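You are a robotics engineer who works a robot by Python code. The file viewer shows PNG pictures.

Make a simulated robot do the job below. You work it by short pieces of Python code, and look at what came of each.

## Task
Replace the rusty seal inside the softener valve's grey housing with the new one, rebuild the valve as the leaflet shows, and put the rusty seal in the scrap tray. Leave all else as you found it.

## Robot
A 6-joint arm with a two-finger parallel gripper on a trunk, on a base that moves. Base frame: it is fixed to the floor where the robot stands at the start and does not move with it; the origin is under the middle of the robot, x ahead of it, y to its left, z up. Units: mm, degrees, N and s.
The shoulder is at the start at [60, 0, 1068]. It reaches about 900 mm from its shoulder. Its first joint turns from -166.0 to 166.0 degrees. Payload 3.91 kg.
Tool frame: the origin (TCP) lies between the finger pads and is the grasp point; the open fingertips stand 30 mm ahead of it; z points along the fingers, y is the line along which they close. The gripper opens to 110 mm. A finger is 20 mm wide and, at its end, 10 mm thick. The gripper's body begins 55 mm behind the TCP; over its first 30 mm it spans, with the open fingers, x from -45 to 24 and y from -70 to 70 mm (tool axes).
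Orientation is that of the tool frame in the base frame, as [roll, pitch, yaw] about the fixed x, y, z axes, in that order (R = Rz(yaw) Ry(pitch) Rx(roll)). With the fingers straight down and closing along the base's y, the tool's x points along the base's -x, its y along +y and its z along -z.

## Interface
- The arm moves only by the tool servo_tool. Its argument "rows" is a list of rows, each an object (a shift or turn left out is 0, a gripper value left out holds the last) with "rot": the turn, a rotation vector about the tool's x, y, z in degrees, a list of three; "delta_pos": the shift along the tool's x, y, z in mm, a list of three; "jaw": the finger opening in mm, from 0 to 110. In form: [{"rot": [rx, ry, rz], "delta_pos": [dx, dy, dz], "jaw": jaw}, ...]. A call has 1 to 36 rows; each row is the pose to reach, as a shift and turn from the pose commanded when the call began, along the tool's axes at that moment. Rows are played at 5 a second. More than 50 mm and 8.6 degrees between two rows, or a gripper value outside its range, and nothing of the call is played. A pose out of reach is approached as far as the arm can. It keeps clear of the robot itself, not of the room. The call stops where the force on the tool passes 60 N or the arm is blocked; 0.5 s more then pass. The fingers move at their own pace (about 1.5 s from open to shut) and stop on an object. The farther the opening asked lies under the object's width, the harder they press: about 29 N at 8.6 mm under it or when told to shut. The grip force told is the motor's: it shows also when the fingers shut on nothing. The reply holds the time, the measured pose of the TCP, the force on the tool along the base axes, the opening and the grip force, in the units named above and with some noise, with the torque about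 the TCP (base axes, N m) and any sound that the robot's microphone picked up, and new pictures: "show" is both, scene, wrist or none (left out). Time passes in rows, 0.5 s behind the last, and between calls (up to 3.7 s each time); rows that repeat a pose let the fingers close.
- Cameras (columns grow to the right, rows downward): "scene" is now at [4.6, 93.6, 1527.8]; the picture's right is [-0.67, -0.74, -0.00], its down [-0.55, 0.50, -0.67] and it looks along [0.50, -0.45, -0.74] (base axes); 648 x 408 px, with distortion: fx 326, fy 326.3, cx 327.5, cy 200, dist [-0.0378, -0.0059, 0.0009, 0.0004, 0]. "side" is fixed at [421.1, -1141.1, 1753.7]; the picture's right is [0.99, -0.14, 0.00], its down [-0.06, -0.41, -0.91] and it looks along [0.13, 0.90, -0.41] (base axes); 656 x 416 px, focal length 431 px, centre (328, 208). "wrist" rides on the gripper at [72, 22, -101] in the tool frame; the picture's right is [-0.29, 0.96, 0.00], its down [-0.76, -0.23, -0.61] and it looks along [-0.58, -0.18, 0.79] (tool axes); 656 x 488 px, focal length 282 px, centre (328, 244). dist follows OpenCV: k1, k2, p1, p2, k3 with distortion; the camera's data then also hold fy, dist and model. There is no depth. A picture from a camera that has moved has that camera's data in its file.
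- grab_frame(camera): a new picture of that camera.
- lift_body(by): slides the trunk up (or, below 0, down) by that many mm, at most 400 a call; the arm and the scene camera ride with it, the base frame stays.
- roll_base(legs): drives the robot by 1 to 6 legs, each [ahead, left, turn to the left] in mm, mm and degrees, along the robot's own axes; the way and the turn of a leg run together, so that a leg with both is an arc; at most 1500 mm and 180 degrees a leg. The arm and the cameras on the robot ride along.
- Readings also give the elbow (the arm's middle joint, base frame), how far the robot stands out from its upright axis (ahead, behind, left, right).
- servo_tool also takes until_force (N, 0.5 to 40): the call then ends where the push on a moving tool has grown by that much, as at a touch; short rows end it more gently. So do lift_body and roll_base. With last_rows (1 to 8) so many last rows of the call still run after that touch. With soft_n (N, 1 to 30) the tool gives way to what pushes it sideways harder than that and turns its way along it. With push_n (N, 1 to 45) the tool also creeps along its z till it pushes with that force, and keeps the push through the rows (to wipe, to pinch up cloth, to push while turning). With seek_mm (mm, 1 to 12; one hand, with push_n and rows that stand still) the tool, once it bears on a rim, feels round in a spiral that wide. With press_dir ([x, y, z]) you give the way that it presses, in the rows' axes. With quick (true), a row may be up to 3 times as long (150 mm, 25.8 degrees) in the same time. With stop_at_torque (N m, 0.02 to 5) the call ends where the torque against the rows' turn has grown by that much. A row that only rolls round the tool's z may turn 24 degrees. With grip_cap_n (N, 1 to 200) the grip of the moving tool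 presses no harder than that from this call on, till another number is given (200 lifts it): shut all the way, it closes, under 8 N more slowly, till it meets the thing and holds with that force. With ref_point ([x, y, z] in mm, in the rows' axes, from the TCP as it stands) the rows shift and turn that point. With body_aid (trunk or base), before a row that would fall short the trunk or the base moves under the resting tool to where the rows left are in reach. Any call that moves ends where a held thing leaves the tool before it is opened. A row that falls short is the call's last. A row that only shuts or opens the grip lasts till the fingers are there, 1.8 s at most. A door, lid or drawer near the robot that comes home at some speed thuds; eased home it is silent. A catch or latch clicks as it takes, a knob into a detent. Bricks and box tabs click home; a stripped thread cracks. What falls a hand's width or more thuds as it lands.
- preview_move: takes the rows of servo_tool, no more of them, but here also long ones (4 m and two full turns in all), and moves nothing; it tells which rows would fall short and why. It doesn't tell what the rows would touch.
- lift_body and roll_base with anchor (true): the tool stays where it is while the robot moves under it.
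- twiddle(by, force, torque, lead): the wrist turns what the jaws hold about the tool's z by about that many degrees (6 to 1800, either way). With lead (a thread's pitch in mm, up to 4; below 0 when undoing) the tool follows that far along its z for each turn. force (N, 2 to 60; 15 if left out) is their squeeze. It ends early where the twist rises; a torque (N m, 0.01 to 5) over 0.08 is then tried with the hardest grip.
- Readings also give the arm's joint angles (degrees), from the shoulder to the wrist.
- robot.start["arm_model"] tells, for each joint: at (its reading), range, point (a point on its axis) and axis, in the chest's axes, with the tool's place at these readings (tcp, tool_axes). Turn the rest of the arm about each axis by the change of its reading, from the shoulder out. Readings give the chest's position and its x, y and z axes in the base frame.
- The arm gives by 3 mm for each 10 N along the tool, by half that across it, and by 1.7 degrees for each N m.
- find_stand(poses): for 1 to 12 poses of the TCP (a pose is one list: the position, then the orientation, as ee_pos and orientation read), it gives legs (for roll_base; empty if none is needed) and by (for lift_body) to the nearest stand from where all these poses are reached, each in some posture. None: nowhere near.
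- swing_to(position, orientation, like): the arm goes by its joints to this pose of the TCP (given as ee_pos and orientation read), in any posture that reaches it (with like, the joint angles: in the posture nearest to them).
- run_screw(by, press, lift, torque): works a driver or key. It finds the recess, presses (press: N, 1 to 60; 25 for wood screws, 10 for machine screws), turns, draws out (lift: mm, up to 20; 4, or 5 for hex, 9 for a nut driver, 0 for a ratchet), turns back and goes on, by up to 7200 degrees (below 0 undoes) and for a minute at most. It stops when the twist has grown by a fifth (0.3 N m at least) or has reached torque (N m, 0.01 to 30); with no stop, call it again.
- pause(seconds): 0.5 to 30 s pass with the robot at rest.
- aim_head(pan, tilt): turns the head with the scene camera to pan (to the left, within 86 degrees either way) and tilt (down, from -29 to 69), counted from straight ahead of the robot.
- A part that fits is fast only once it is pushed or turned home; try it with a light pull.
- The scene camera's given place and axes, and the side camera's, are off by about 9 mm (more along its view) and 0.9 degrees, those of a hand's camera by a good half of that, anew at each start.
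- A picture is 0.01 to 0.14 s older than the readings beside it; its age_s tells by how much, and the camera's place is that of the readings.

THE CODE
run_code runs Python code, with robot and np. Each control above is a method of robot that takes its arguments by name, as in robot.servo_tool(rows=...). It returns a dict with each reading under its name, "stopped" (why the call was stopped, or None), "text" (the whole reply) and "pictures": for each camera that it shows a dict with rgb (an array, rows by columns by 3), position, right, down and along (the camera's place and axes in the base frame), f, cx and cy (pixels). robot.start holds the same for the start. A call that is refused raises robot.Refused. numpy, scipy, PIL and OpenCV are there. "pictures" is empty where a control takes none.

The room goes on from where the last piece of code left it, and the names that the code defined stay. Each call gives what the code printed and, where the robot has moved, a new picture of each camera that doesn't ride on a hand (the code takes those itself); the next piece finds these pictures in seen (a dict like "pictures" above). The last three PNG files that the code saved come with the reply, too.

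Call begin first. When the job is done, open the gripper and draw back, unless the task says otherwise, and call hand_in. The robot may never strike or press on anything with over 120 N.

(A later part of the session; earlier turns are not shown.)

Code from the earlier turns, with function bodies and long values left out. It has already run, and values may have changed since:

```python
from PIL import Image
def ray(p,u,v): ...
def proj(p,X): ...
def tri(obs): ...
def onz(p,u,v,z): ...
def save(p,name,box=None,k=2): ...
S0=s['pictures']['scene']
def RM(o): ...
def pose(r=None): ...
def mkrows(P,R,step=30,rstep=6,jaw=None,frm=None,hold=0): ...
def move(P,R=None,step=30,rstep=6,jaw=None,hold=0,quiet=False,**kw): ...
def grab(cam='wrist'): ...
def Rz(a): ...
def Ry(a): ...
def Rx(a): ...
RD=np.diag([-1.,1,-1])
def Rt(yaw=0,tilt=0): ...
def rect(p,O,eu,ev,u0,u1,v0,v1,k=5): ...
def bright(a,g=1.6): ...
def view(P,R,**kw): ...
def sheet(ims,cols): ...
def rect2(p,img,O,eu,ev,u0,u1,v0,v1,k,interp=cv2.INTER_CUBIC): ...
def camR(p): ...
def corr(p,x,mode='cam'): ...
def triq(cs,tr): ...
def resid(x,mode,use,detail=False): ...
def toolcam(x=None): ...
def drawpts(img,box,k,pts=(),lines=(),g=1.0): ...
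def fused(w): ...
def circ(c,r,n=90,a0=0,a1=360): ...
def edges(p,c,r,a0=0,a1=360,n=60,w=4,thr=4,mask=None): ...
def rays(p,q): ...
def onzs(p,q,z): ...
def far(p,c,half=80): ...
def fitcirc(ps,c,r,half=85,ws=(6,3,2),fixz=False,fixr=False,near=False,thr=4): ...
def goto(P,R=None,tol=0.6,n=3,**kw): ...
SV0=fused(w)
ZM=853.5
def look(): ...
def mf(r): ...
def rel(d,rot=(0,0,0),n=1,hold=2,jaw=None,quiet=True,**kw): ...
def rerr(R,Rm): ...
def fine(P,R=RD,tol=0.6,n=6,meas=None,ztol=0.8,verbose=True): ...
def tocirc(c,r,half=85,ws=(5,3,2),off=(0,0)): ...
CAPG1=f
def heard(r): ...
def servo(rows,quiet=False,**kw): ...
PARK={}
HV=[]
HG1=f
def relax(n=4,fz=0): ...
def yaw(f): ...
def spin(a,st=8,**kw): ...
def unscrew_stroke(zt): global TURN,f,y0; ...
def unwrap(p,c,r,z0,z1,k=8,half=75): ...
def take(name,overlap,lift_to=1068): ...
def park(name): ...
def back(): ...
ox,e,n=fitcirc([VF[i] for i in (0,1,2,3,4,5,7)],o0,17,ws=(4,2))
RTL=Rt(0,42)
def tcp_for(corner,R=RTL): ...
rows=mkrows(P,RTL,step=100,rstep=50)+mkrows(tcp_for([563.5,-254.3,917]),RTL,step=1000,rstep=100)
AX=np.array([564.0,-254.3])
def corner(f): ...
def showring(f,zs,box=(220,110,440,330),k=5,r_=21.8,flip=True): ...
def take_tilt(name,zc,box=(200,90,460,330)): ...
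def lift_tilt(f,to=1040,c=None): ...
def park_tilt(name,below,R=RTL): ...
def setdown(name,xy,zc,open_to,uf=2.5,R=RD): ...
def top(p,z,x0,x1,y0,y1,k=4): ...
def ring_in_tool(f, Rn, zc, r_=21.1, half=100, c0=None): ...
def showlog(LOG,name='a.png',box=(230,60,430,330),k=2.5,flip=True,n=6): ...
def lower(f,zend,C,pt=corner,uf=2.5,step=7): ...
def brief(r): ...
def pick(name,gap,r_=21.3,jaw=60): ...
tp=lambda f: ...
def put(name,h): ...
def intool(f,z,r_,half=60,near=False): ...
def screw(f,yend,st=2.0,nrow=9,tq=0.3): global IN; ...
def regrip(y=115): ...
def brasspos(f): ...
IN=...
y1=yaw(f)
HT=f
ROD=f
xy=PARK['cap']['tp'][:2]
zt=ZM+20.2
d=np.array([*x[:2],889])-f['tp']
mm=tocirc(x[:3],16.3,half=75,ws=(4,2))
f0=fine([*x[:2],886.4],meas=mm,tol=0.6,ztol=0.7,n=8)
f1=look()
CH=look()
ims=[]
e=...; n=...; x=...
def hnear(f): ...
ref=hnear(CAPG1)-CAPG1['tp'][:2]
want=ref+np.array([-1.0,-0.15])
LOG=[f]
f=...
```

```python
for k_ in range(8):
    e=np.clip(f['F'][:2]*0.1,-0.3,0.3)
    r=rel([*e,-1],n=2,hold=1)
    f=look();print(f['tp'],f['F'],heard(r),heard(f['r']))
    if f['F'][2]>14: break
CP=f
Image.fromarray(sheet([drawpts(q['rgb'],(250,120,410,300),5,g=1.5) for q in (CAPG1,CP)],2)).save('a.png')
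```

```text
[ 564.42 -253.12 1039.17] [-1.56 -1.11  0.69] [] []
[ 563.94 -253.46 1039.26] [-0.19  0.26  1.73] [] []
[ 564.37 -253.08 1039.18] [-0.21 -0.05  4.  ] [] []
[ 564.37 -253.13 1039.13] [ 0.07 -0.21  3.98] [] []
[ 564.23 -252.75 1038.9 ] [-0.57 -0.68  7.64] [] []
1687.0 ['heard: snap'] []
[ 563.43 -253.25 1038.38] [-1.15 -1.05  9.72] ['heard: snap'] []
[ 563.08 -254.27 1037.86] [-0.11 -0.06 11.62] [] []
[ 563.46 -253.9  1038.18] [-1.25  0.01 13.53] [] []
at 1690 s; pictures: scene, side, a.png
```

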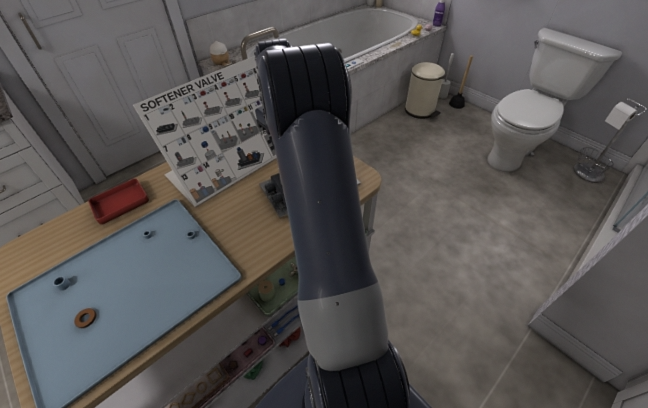

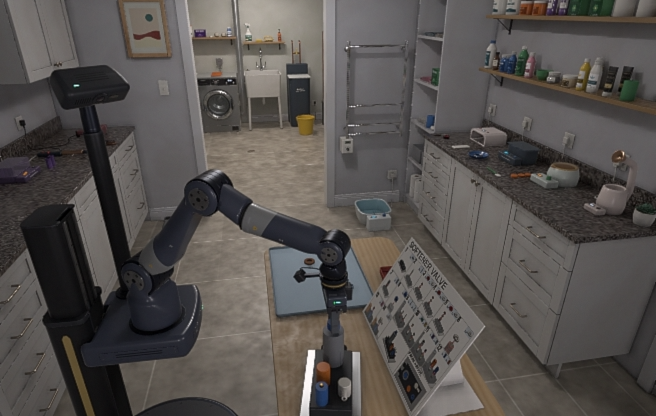

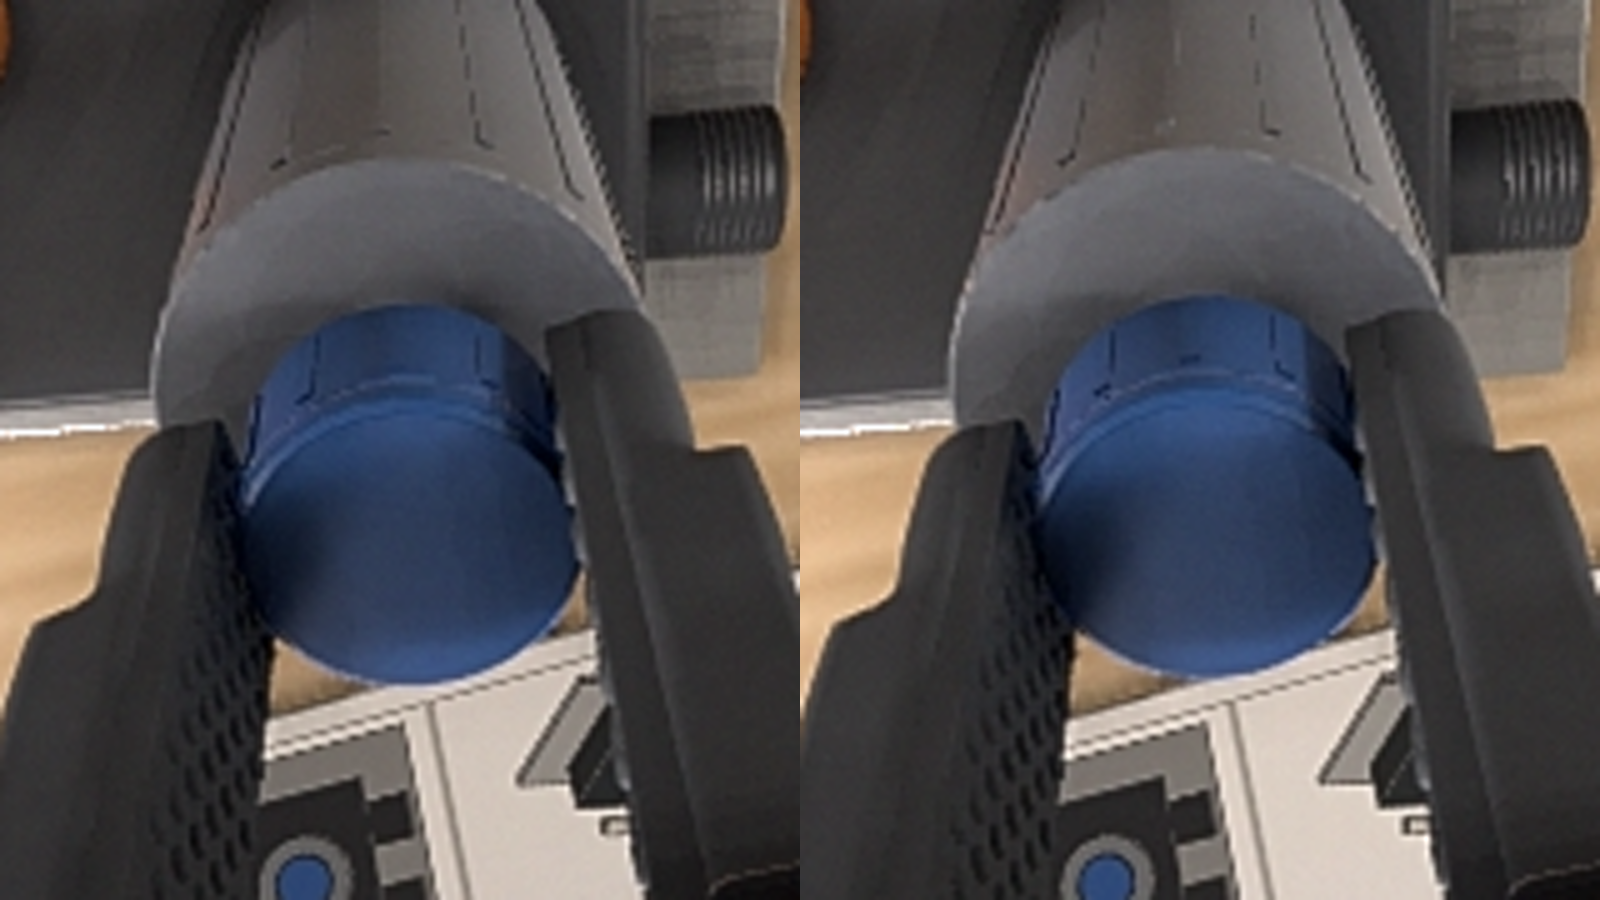

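```python
for k_ in range(6):
    r=rel([0,0,1],n=2,hold=1);f=look();print(f['tp'],f['F'])
    if f['F'][2]<5: break
servo([{'jaw':60}]*2,quiet=True)
rel([0,0,50],n=8,hold=1,until_force=4)
r=move([450,-150,1100],Rt(-20,30),quiet=True,hold=3,jaw=110)
r=move(SV0['tp'],SV0['tR'],quiet=True,hold=3,step=15,rstep=3)
SV3=look();print(SV3['tp'],SV0['tp'])
ims=[]
for S_ in (SV0,SV3):
    q=proj(S_,[564,-254.6,965])[0].astype(int)
    ims.append(drawpts(S_['rgb'],(q[0]-70,q[1]-100,q[0]+70,q[1]+100),5,g=1.3)[::-1,::-1])
Image.fromarray(sheet(ims,2)).save('a.png')
r=move([450,-120,1100],Rt(0,20),quiet=True,hold=2)
TY=[]
for P,R in [([680,130,1020],Rt(0,15)),([740,170,970],Rt(0,30))]:
    r=move(P,R,quiet=True,hold=3,step=20);TY.append(look())
Image.fromarray(sheet([bright(q['rgb'][:340,100:560],1.3)[::-1,::-1] for q in TY],2)).resize((1656,612)).save('b.png')
Image.fromarray(sheet([top(q,872,760,920,40,250,k=3.5) for q in TY],2)).save('c.png')
```

```text
[ 563.14 -254.93 1038.5 ] [-0.07  0.1  13.09]
[ 563.33 -254.59 1038.52] [-0.52 -0.49 11.48]
[ 563.23 -254.68 1038.62] [-0.12 -0.03  9.69]
[ 564.35 -254.05 1038.39] [-1.35 -0.12  8.04]
[ 565.15 -254.73 1038.44] [-0.39 -1.18  4.05]
[ 471.5  -201.02 1050.01] [ 471.51 -201.82 1051.49]
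at 1715 s; pictures: scene, side, a.png, b.png, c.png
```

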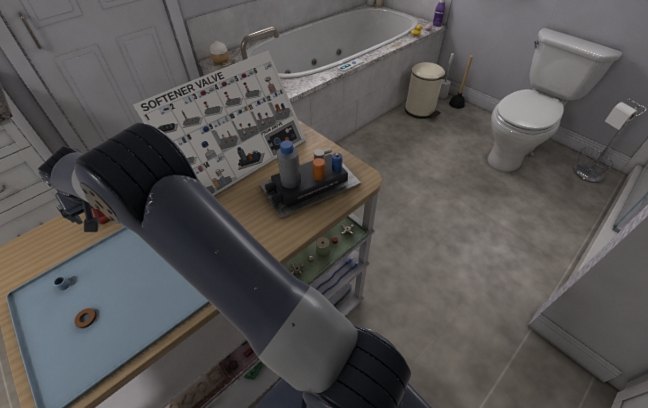

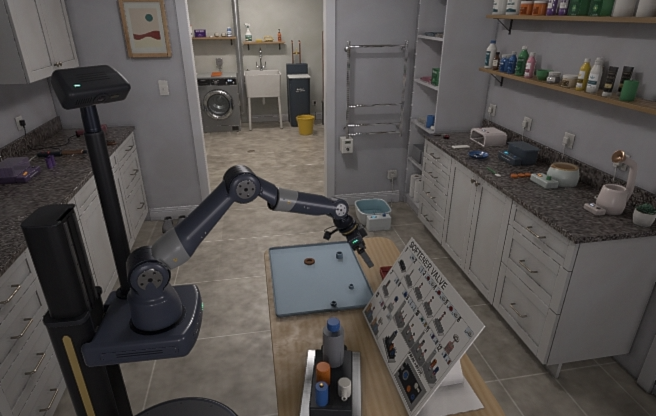

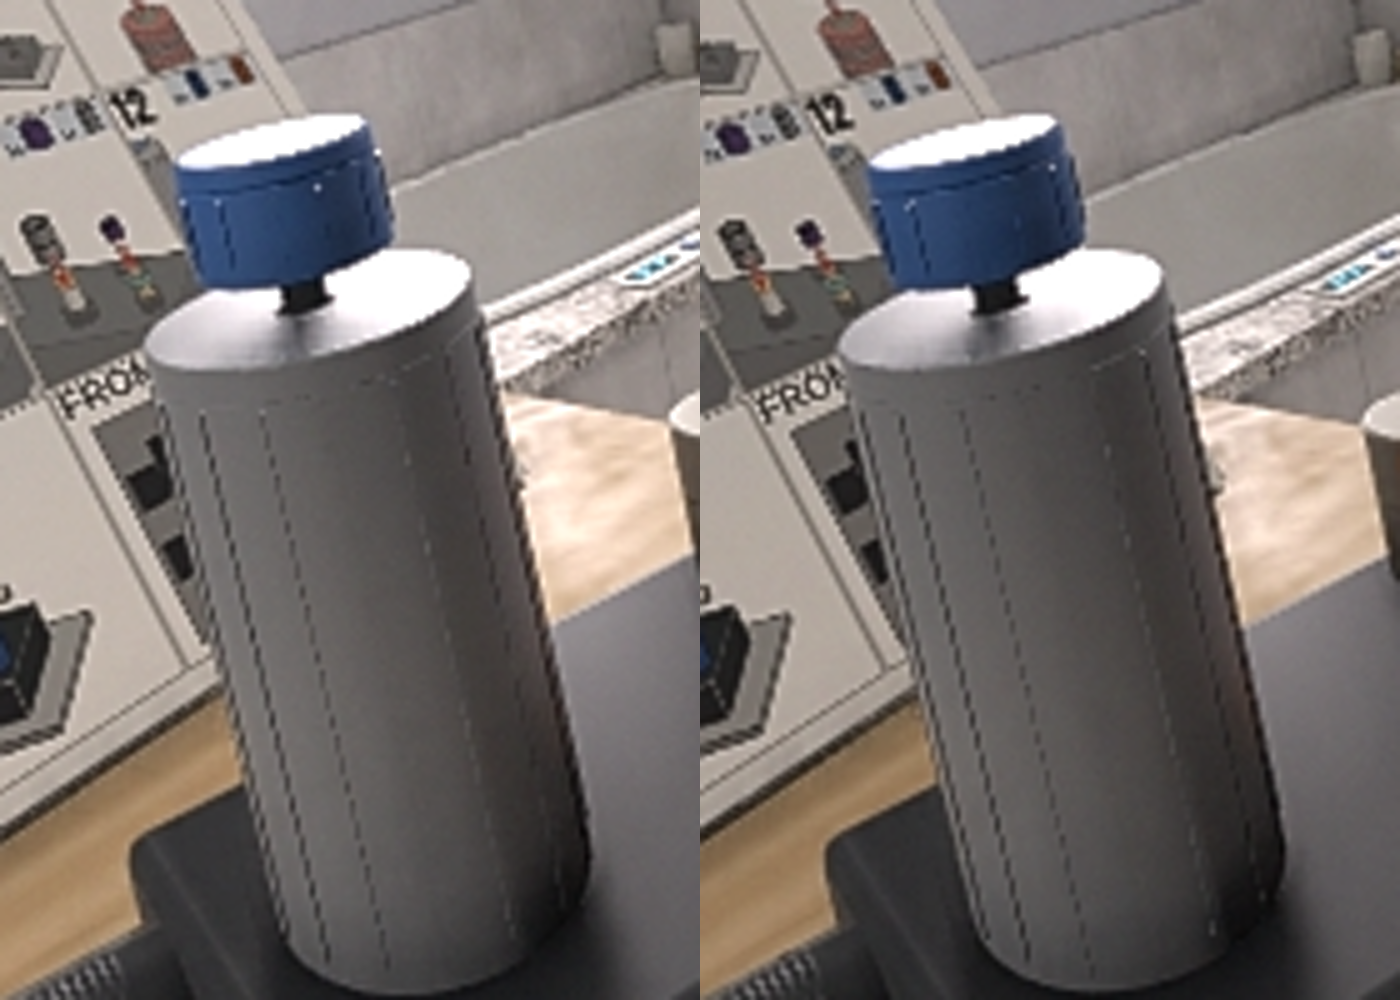

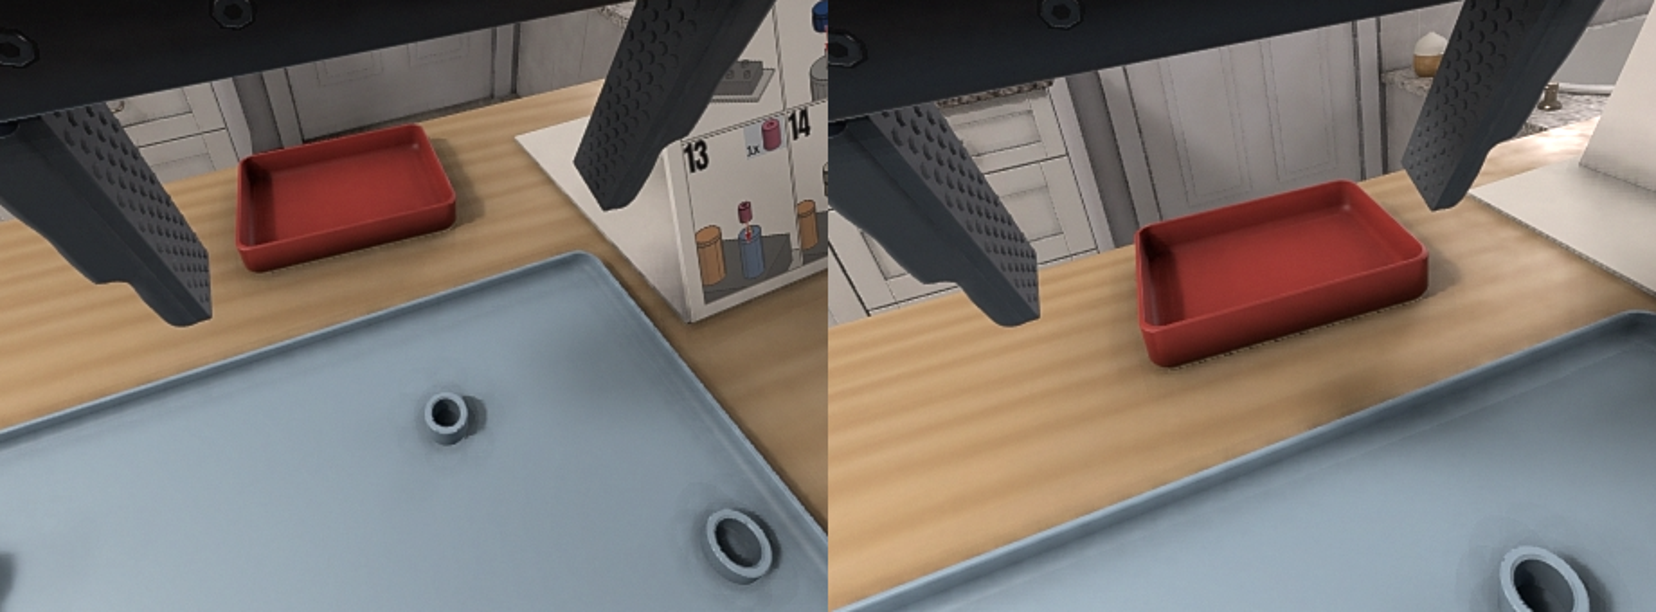

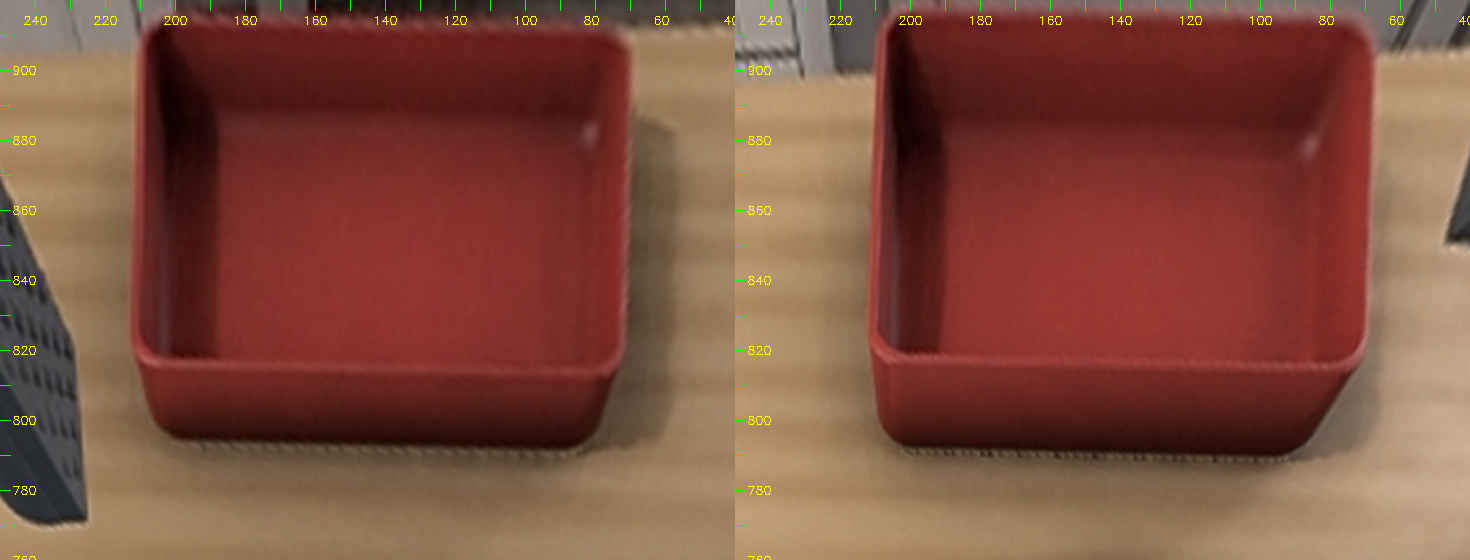

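```python
r=move([600,280,1030],Rt(0,35),quiet=True,hold=2,jaw=58,step=20)
r=move(tcp_for([560,314.7,990]),RTL,quiet=True,hold=2,step=20)
r=move(tcp_for([560,314.7,895]),RTL,quiet=True,hold=3,step=12);print(r['joint angles'])
f=fine(tcp_for([560,314.7,878]),RTL,tol=1,ztol=1.5,n=3)
x,e,n=fitcirc([f],[560,314.7,861.3],21.1,half=110,fixz=True,ws=(5,3,2));print(x,e,n)
assert np.linalg.norm(x[:2]-[560,314.7])<4
xy=(x[:2]+np.array([559.4,314.7]))/2
r=rel([0,0,-19],n=8,hold=2,until_force=2.5)
f0=fine(tcp_for([*xy,ZM+1.3]),RTL,tol=0.8,ztol=0.6,n=8);print(corner(f0))
servo([{'jaw':0}]*3,quiet=True)
f1=look();print('grip',corner(f1),f1['F'],f1['r']['opening'])
r=rel([0,0,30],n=8,hold=1)
f=look();print(ring_in_tool(f,RTL,7,half=170)[1])
Image.fromarray(np.ascontiguousarray(drawpts(f['rgb'],(200,90,460,330),3,g=1.4)[::-1,::-1])).save('a.png')
rows=[mkrows(tcp_for(P),RTL,step=5000,rstep=100)[0] for P in ([560,314,980],[720,220,970],[860,140,950],[860,140,854])]
print(robot.preview_move(rows=rows)['text'])
```

```text
[-41.6, 47.7, 0.0, 86.8, -68.0, 28.4, 98.8]
fine 2 tp [547.76 314.98 907.62] err [-0.4  -0.28 -0.63] rot [-0.12 -0.1   0.49] F [0.11 0.36 0.55]
Traceback (most recent call last):
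  File "code73", line 6, in <module>
    x,e,n=fitcirc([f],[560,314.7,861.3],21.1,half=110,fixz=True,ws=(5,3,2));print(x,e,n)
          ~~~~~~~^^^^^^^^^^^^^^^^^^^^^^^^^^^^^^^^^^^^^^^^^^^^^^^^^^^^^^^^^^
  File "code12", line 47, in fitcirc
    so=least_squares(f,x[free],loss='cauchy',f_scale=0.4);x[free]=so.x
  File "code12", line 46, in f
    return np.concatenate([np.linalg.norm(onzs(p,e,z[2])[:,:2]-z[:2],axis=1)-z[3] for p,e in zip(ps,E) if len(e)])
           ~~~~~~~~~~~~~~^^^^^^^^^^^^^^^^^^^^^^^^^^^^^^^^^^^^^^^^^^^^^^^^^^^^^^^^^^^^^^^^^^^^^^^^^^^^^^^^^^^^^^^^^
ValueError: need at least one array to concatenate
at 1725 s; pictures: scene, side
```

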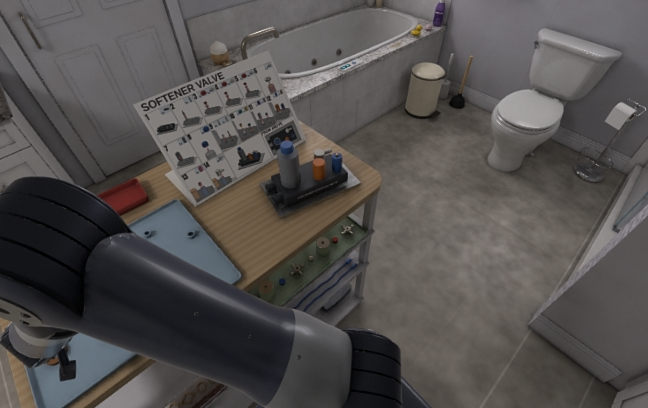

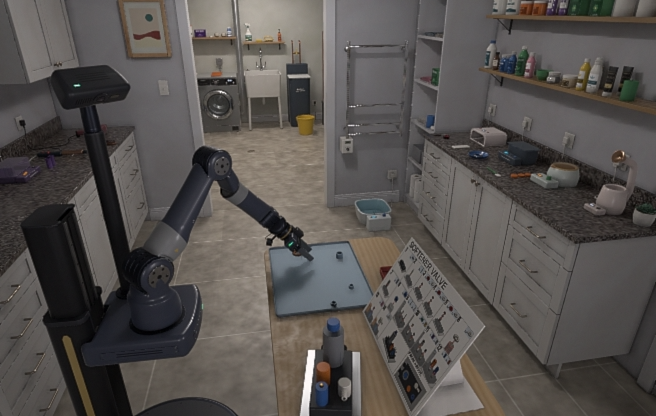

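```python
save(np.ascontiguousarray(bright(f['rgb'],1.3)[::-1,::-1]),'a.png',k=2)
save(seen['scene'],'b.png',(0,260,180,408),7)
save(seen['side'],'c.png',(250,220,390,320),8)
```

```text
at 1725 s; pictures: a.png, b.png, c.png
```

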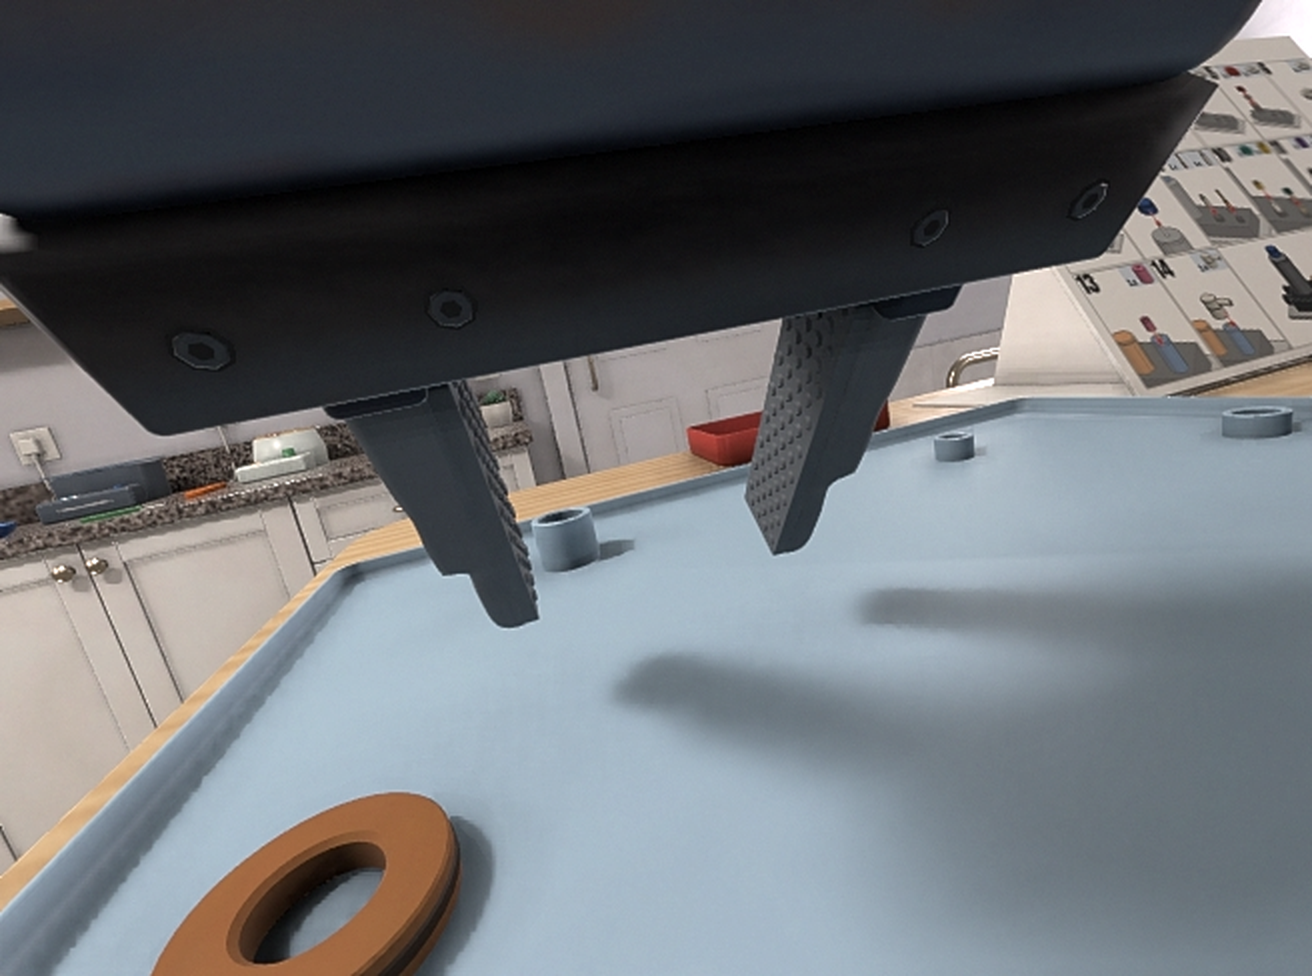

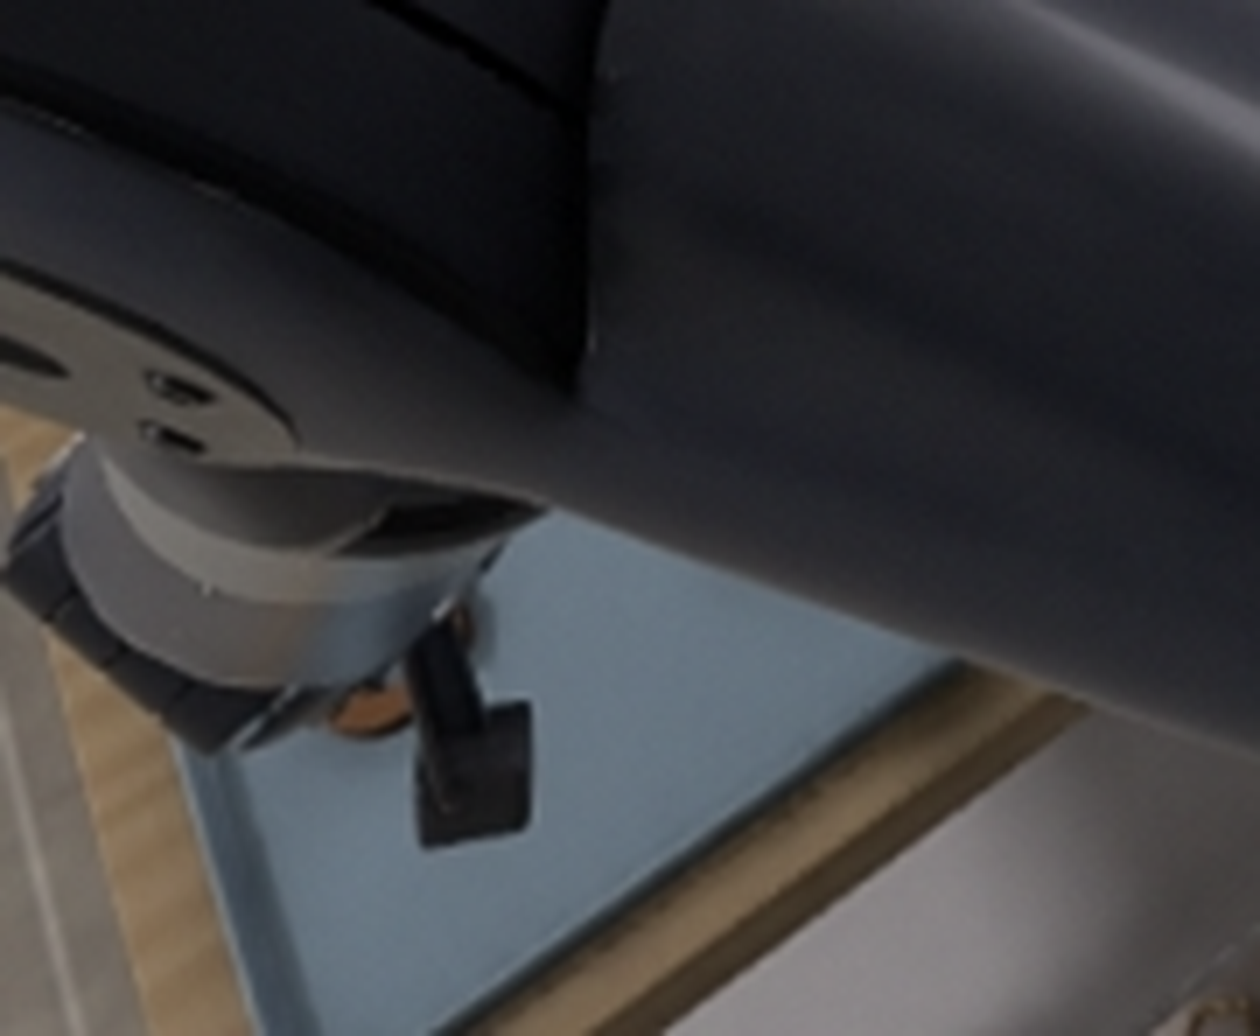

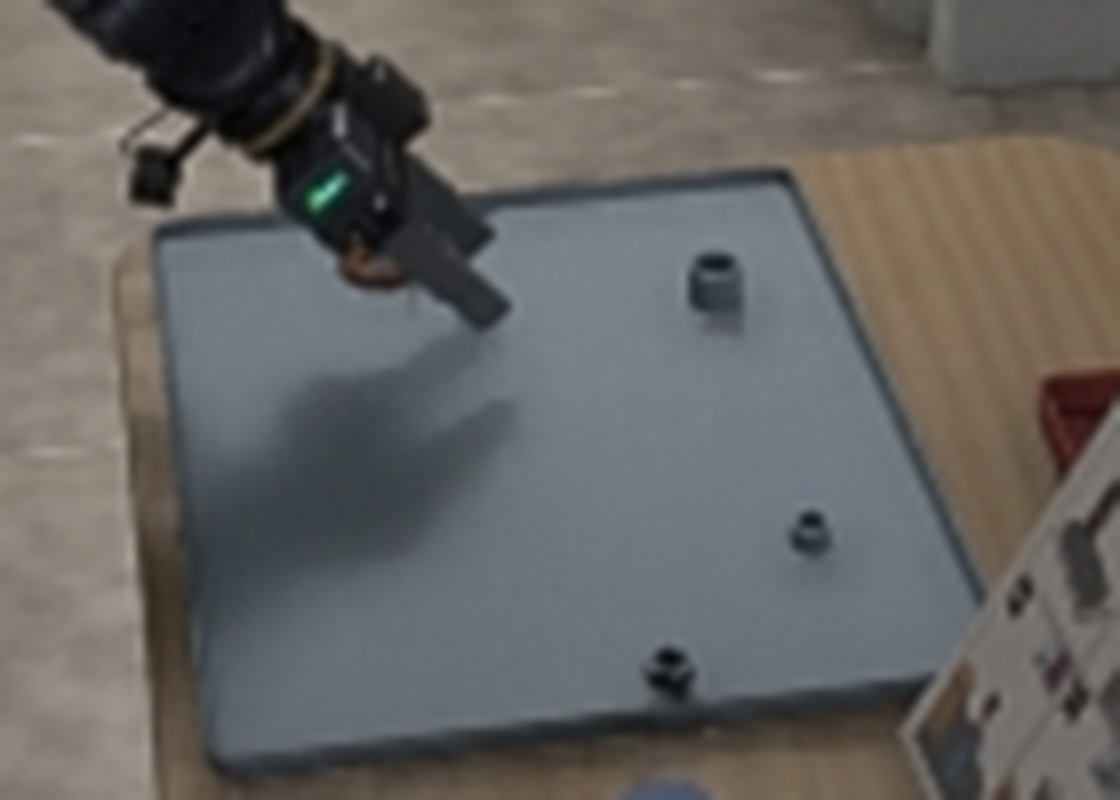

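```python
c0=onz(f,655-312/2,487-900/2,861.3);print(c0)
rel([0,0,40],n=6,hold=1)
r=move(tcp_for([c0[0],c0[1],915]),RTL,quiet=True,hold=3,step=12);print(r['joint angles'])
f=fine(tcp_for([c0[0],c0[1],890]),RTL,tol=1.5,ztol=1.5,n=2)
x,e,n=fitcirc([f],c0,21.1,half=110,fixz=True,ws=(8,5,3,2));print(x,e,n)
robot.pause(seconds=2);g=look()
x2,e,n=fitcirc([g],x[:3],21.1,half=110,fixz=True,ws=(5,3,2));print(x2,e,n)
Image.fromarray(np.ascontiguousarray(drawpts(g['rgb'],(130,20,530,330),3,lines=[proj(g,circ(x2[:3],x2[3]))],g=1.3)[::-1,::-1])).save('a.png')
```

```text
[517.   386.35 861.3 ]
[-51.7, 48.4, 0.0, 81.0, -59.4, 37.3, 96.3]
fine 2 tp [505.26 387.02 918.83] err [-0.9  -0.67  0.15] rot [ 0.01 -0.07  0.24] F [-0.13  0.03  0.16]
[520.51 386.98 861.3   21.37] 0.028328049015080126 59
[520.57 386.98 861.3   21.38] 0.03652241762826591 59
at 1735 s; pictures: scene, side, a.png
```

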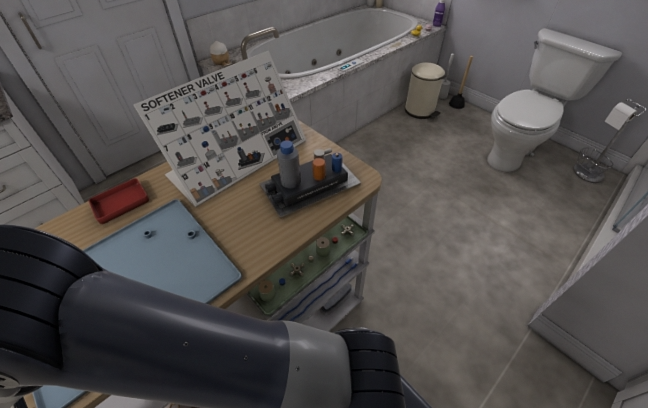

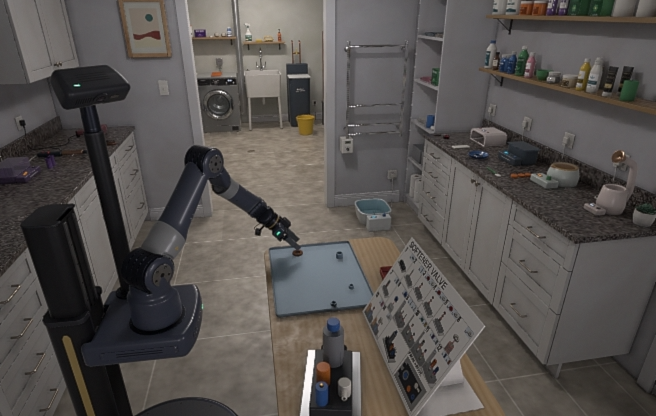

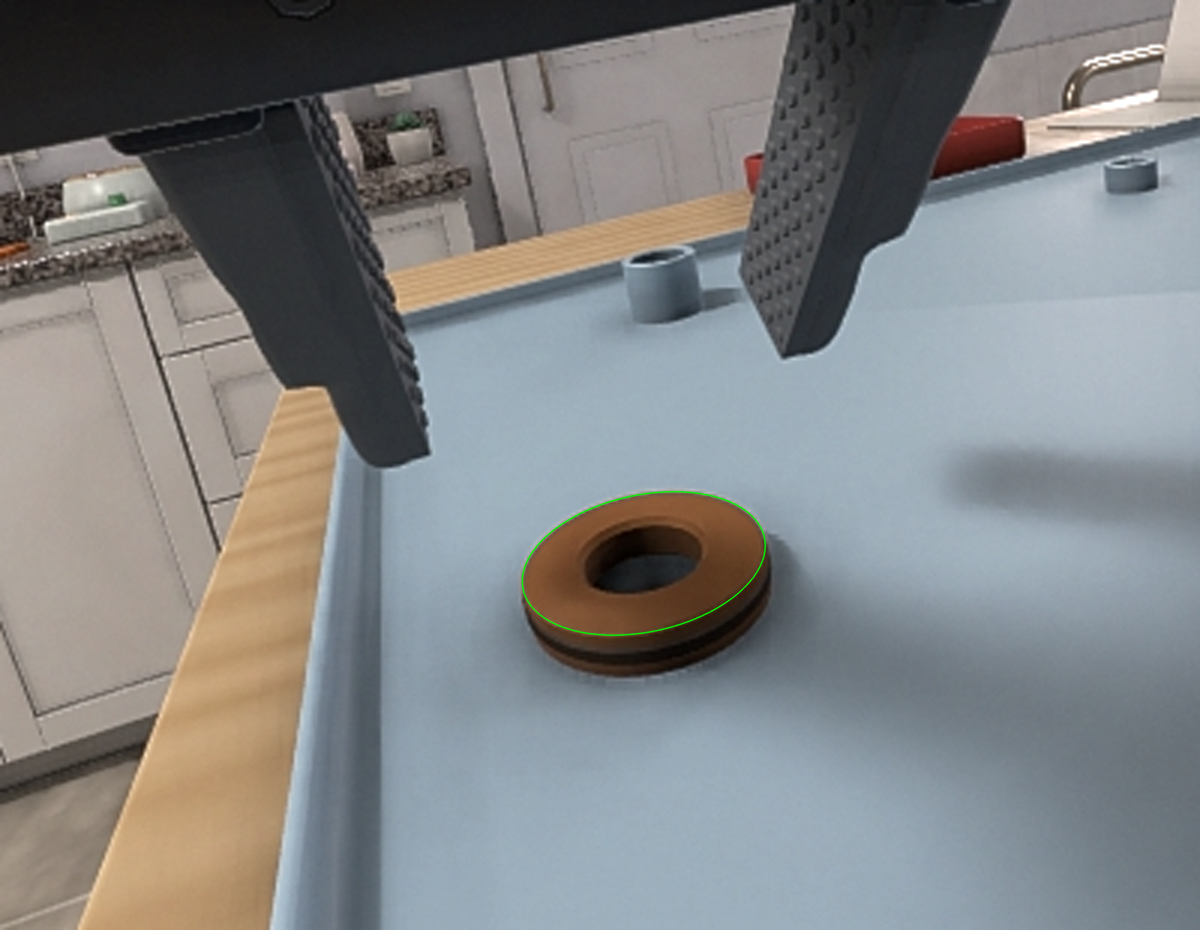

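```python
xy=np.array([519.0,386.8])
r=rel([xy[0]-corner(g)[0],xy[1]-corner(g)[1],-22],n=8,hold=2,until_force=2.5)
f=look()
x,e,n=fitcirc([f],[*xy,861.3],21.1,half=110,fixr=True,ws=(5,3,2));print(x,e,n,corner(f))
assert np.linalg.norm(x[:2]-xy)<4
xy=(xy+x[:2])/2
r=rel([0,0,-9],n=6,hold=2,until_force=2.5)
f0=fine(tcp_for([*xy,ZM+1.3]),RTL,tol=0.8,ztol=0.6,n=8);print(corner(f0))
servo([{'jaw':0}]*3,quiet=True)
f1=look();print('grip',corner(f1),f1['F'],f1['r']['opening'])
r=rel([0,0,30],n=8,hold=1)
f=look();print(ring_in_tool(f,RTL,7,half=170)[1],f['r']['opening'])
Image.fromarray(np.ascontiguousarray(drawpts(f['rgb'],(200,90,460,330),3,g=1.4)[::-1,::-1])).save('a.png')
rows=[mkrows(tcp_for(P),RTL,step=5000,rstep=100)[0] for P in ([520,387,980],[720,240,970],[860,140,950],[860,140,854])]
print(robot.preview_move(rows=rows)['text'])
```

```text
[519.5  386.51 861.47  21.1 ] 0.11994126990877163 59 [519.24 386.64 867.36]
fine 5 tp [506.99 386.27 884.36] err [-0.39  0.38 -0.57] rot [0.05 0.05 0.24] F [ 0.44 -1.18  2.34]
[519.66 386.2  855.38]
grip [519.61 386.82 854.27] [ 0.79 -0.08  2.54] 40.7
(array([ 2.69, -0.02,  7.15, 21.1 ]), 0.1197479260100458, 58) 40.7
every row is in reach
at 1750 s; pictures: scene, side, a.png
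```

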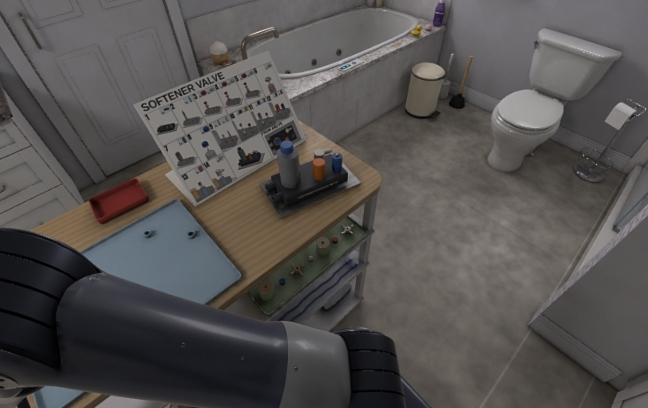

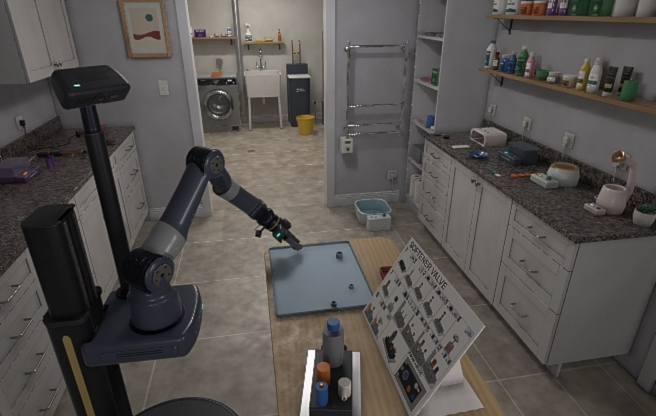

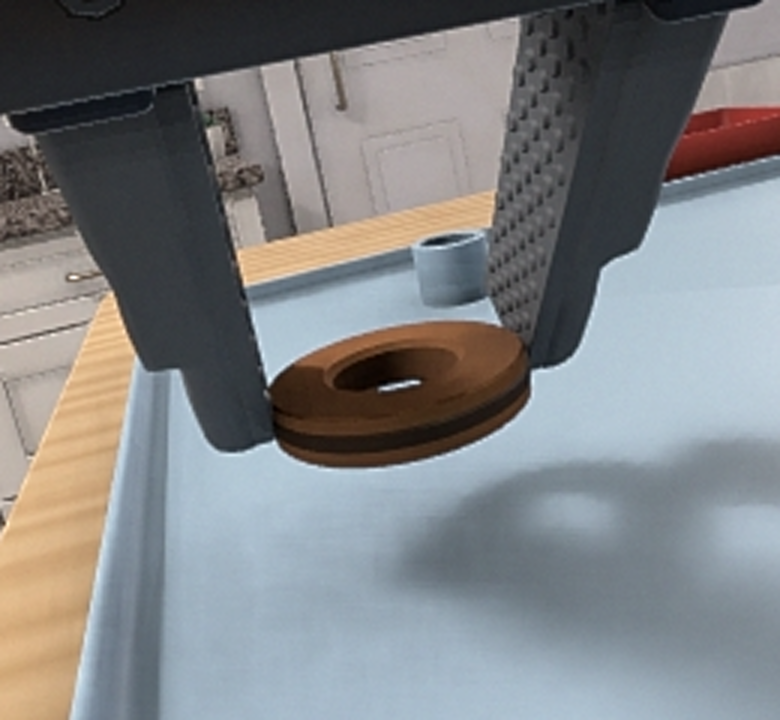

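```python
WP=([530,380,925],[720,240,925],[857,141,925])
rows=[mkrows(tcp_for(P),RTL,step=5000,rstep=100)[0] for P in WP]
t=robot.preview_move(rows=rows)['text'];print(t)
assert 'every row' in t
for P in WP:
    r=move(tcp_for(P),RTL,quiet=True,step=10,hold=3);print(r['joint angles'],r['opening'])
    assert not r['stopped'] and r['opening']>38
f=look();print(corner(f))
Image.fromarray(np.ascontiguousarray(drawpts(f['rgb'],(100,0,560,330),2.5,lines=[proj(f,circ([*(corner(f)[:2]+[2.7,0]),853],22))],g=1.3)[::-1,::-1])).save('a.png')
```

```text
every row is in reach
[-49.6, 47.2, 0.0, 80.4, -57.8, 37.2, 92.7] 40.7
[-25.2, 55.8, 0.0, 63.6, -39.4, 26.8, 55.5] 40.7
[-12.2, 72.6, 0.0, 29.7, -13.6, 37.0, 20.0] 40.7
[857.18 140.1  923.63]
at 1762 s; pictures: scene, side, a.png
```

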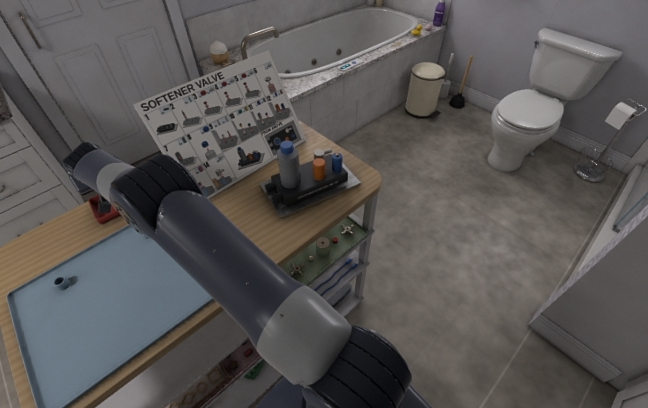

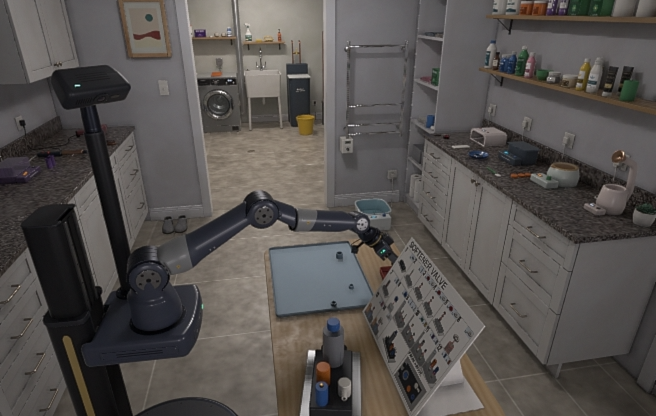

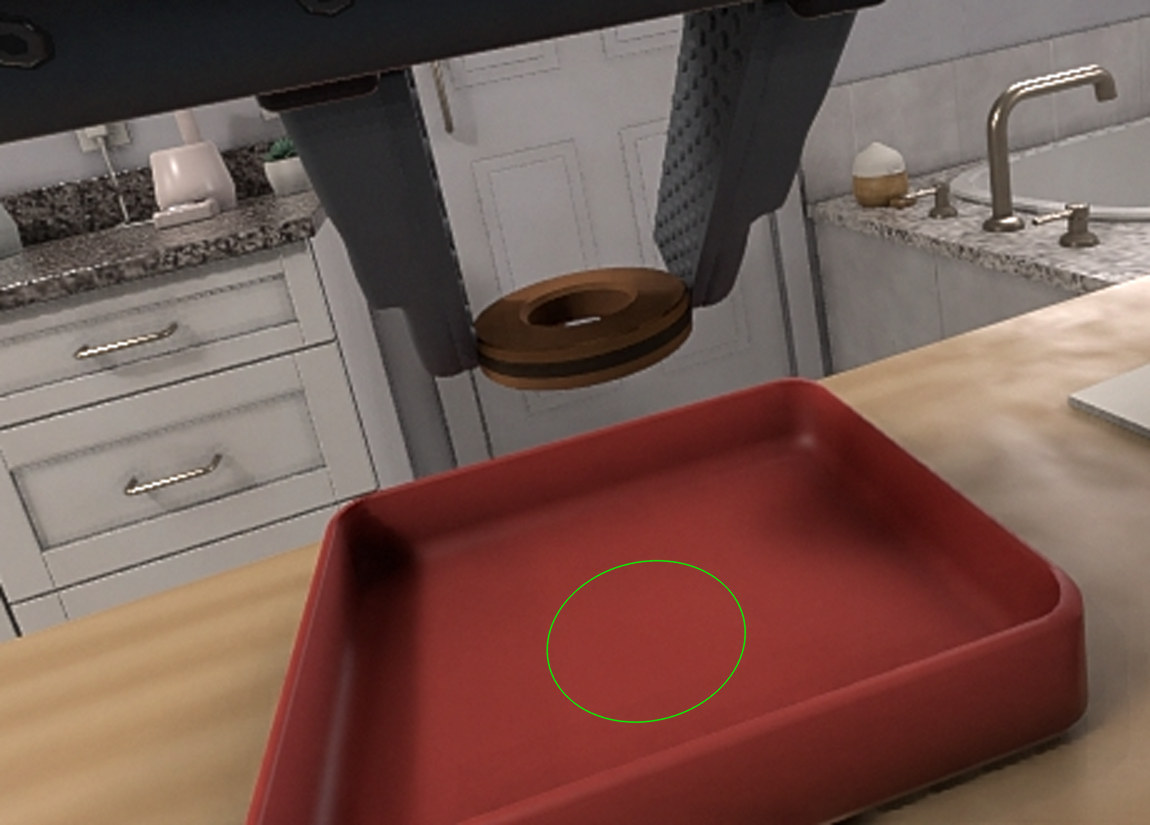

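```python
r=rel([0,0,-55],n=14,hold=1,until_force=2.5)
if not r['stopped']: r=rel([0,0,-20],n=20,hold=0,until_force=2)
f=look();print(corner(f),f['F'])
assert r['stopped'] and corner(f)[2]<860
servo([{'jaw':58}]*2,quiet=True)
rel([-5,0,70],n=10,hold=2)
g=look()
Image.fromarray(np.ascontiguousarray(drawpts(g['rgb'],(100,0,560,330),2.5,g=1.3)[::-1,::-1])).save('a.png')
r=move([680,170,1030],Rt(0,25),quiet=True,hold=1,step=20)
r=move([420,330,1130],RD,quiet=True,hold=3,step=25,jaw=110);brief(r)
sc=grab('scene');sd=grab('side')
Image.fromarray(sheet([drawpts(q['rgb'],(60,40,390,240),4,g=1.3) for q in (S0,sc)],1)).save('b.png')
```

```text
t 1769.4 pos [842.9, 144.3, 882.8] ori [180.0, 42.1, 180.0] F [-0.3, -0.3, 1.2] T [0.04, -0.03, 0.01] open 40.7 stop stopped in row 18: the force on the tool changed by as much as was asked; the commanded po [] []
[856.05 143.56 854.08] [-0.07 -0.26  0.55]
t 1780.6 pos [418.3, 326.8, 1130.0] ori [179.9, 0.5, 180.0] F [-0.2, 0.4, -0.3] T [0.01, -0.02, 0.0] open 109.8 stop  [] []
at 1781 s; pictures: scene, side, a.png, b.png
```

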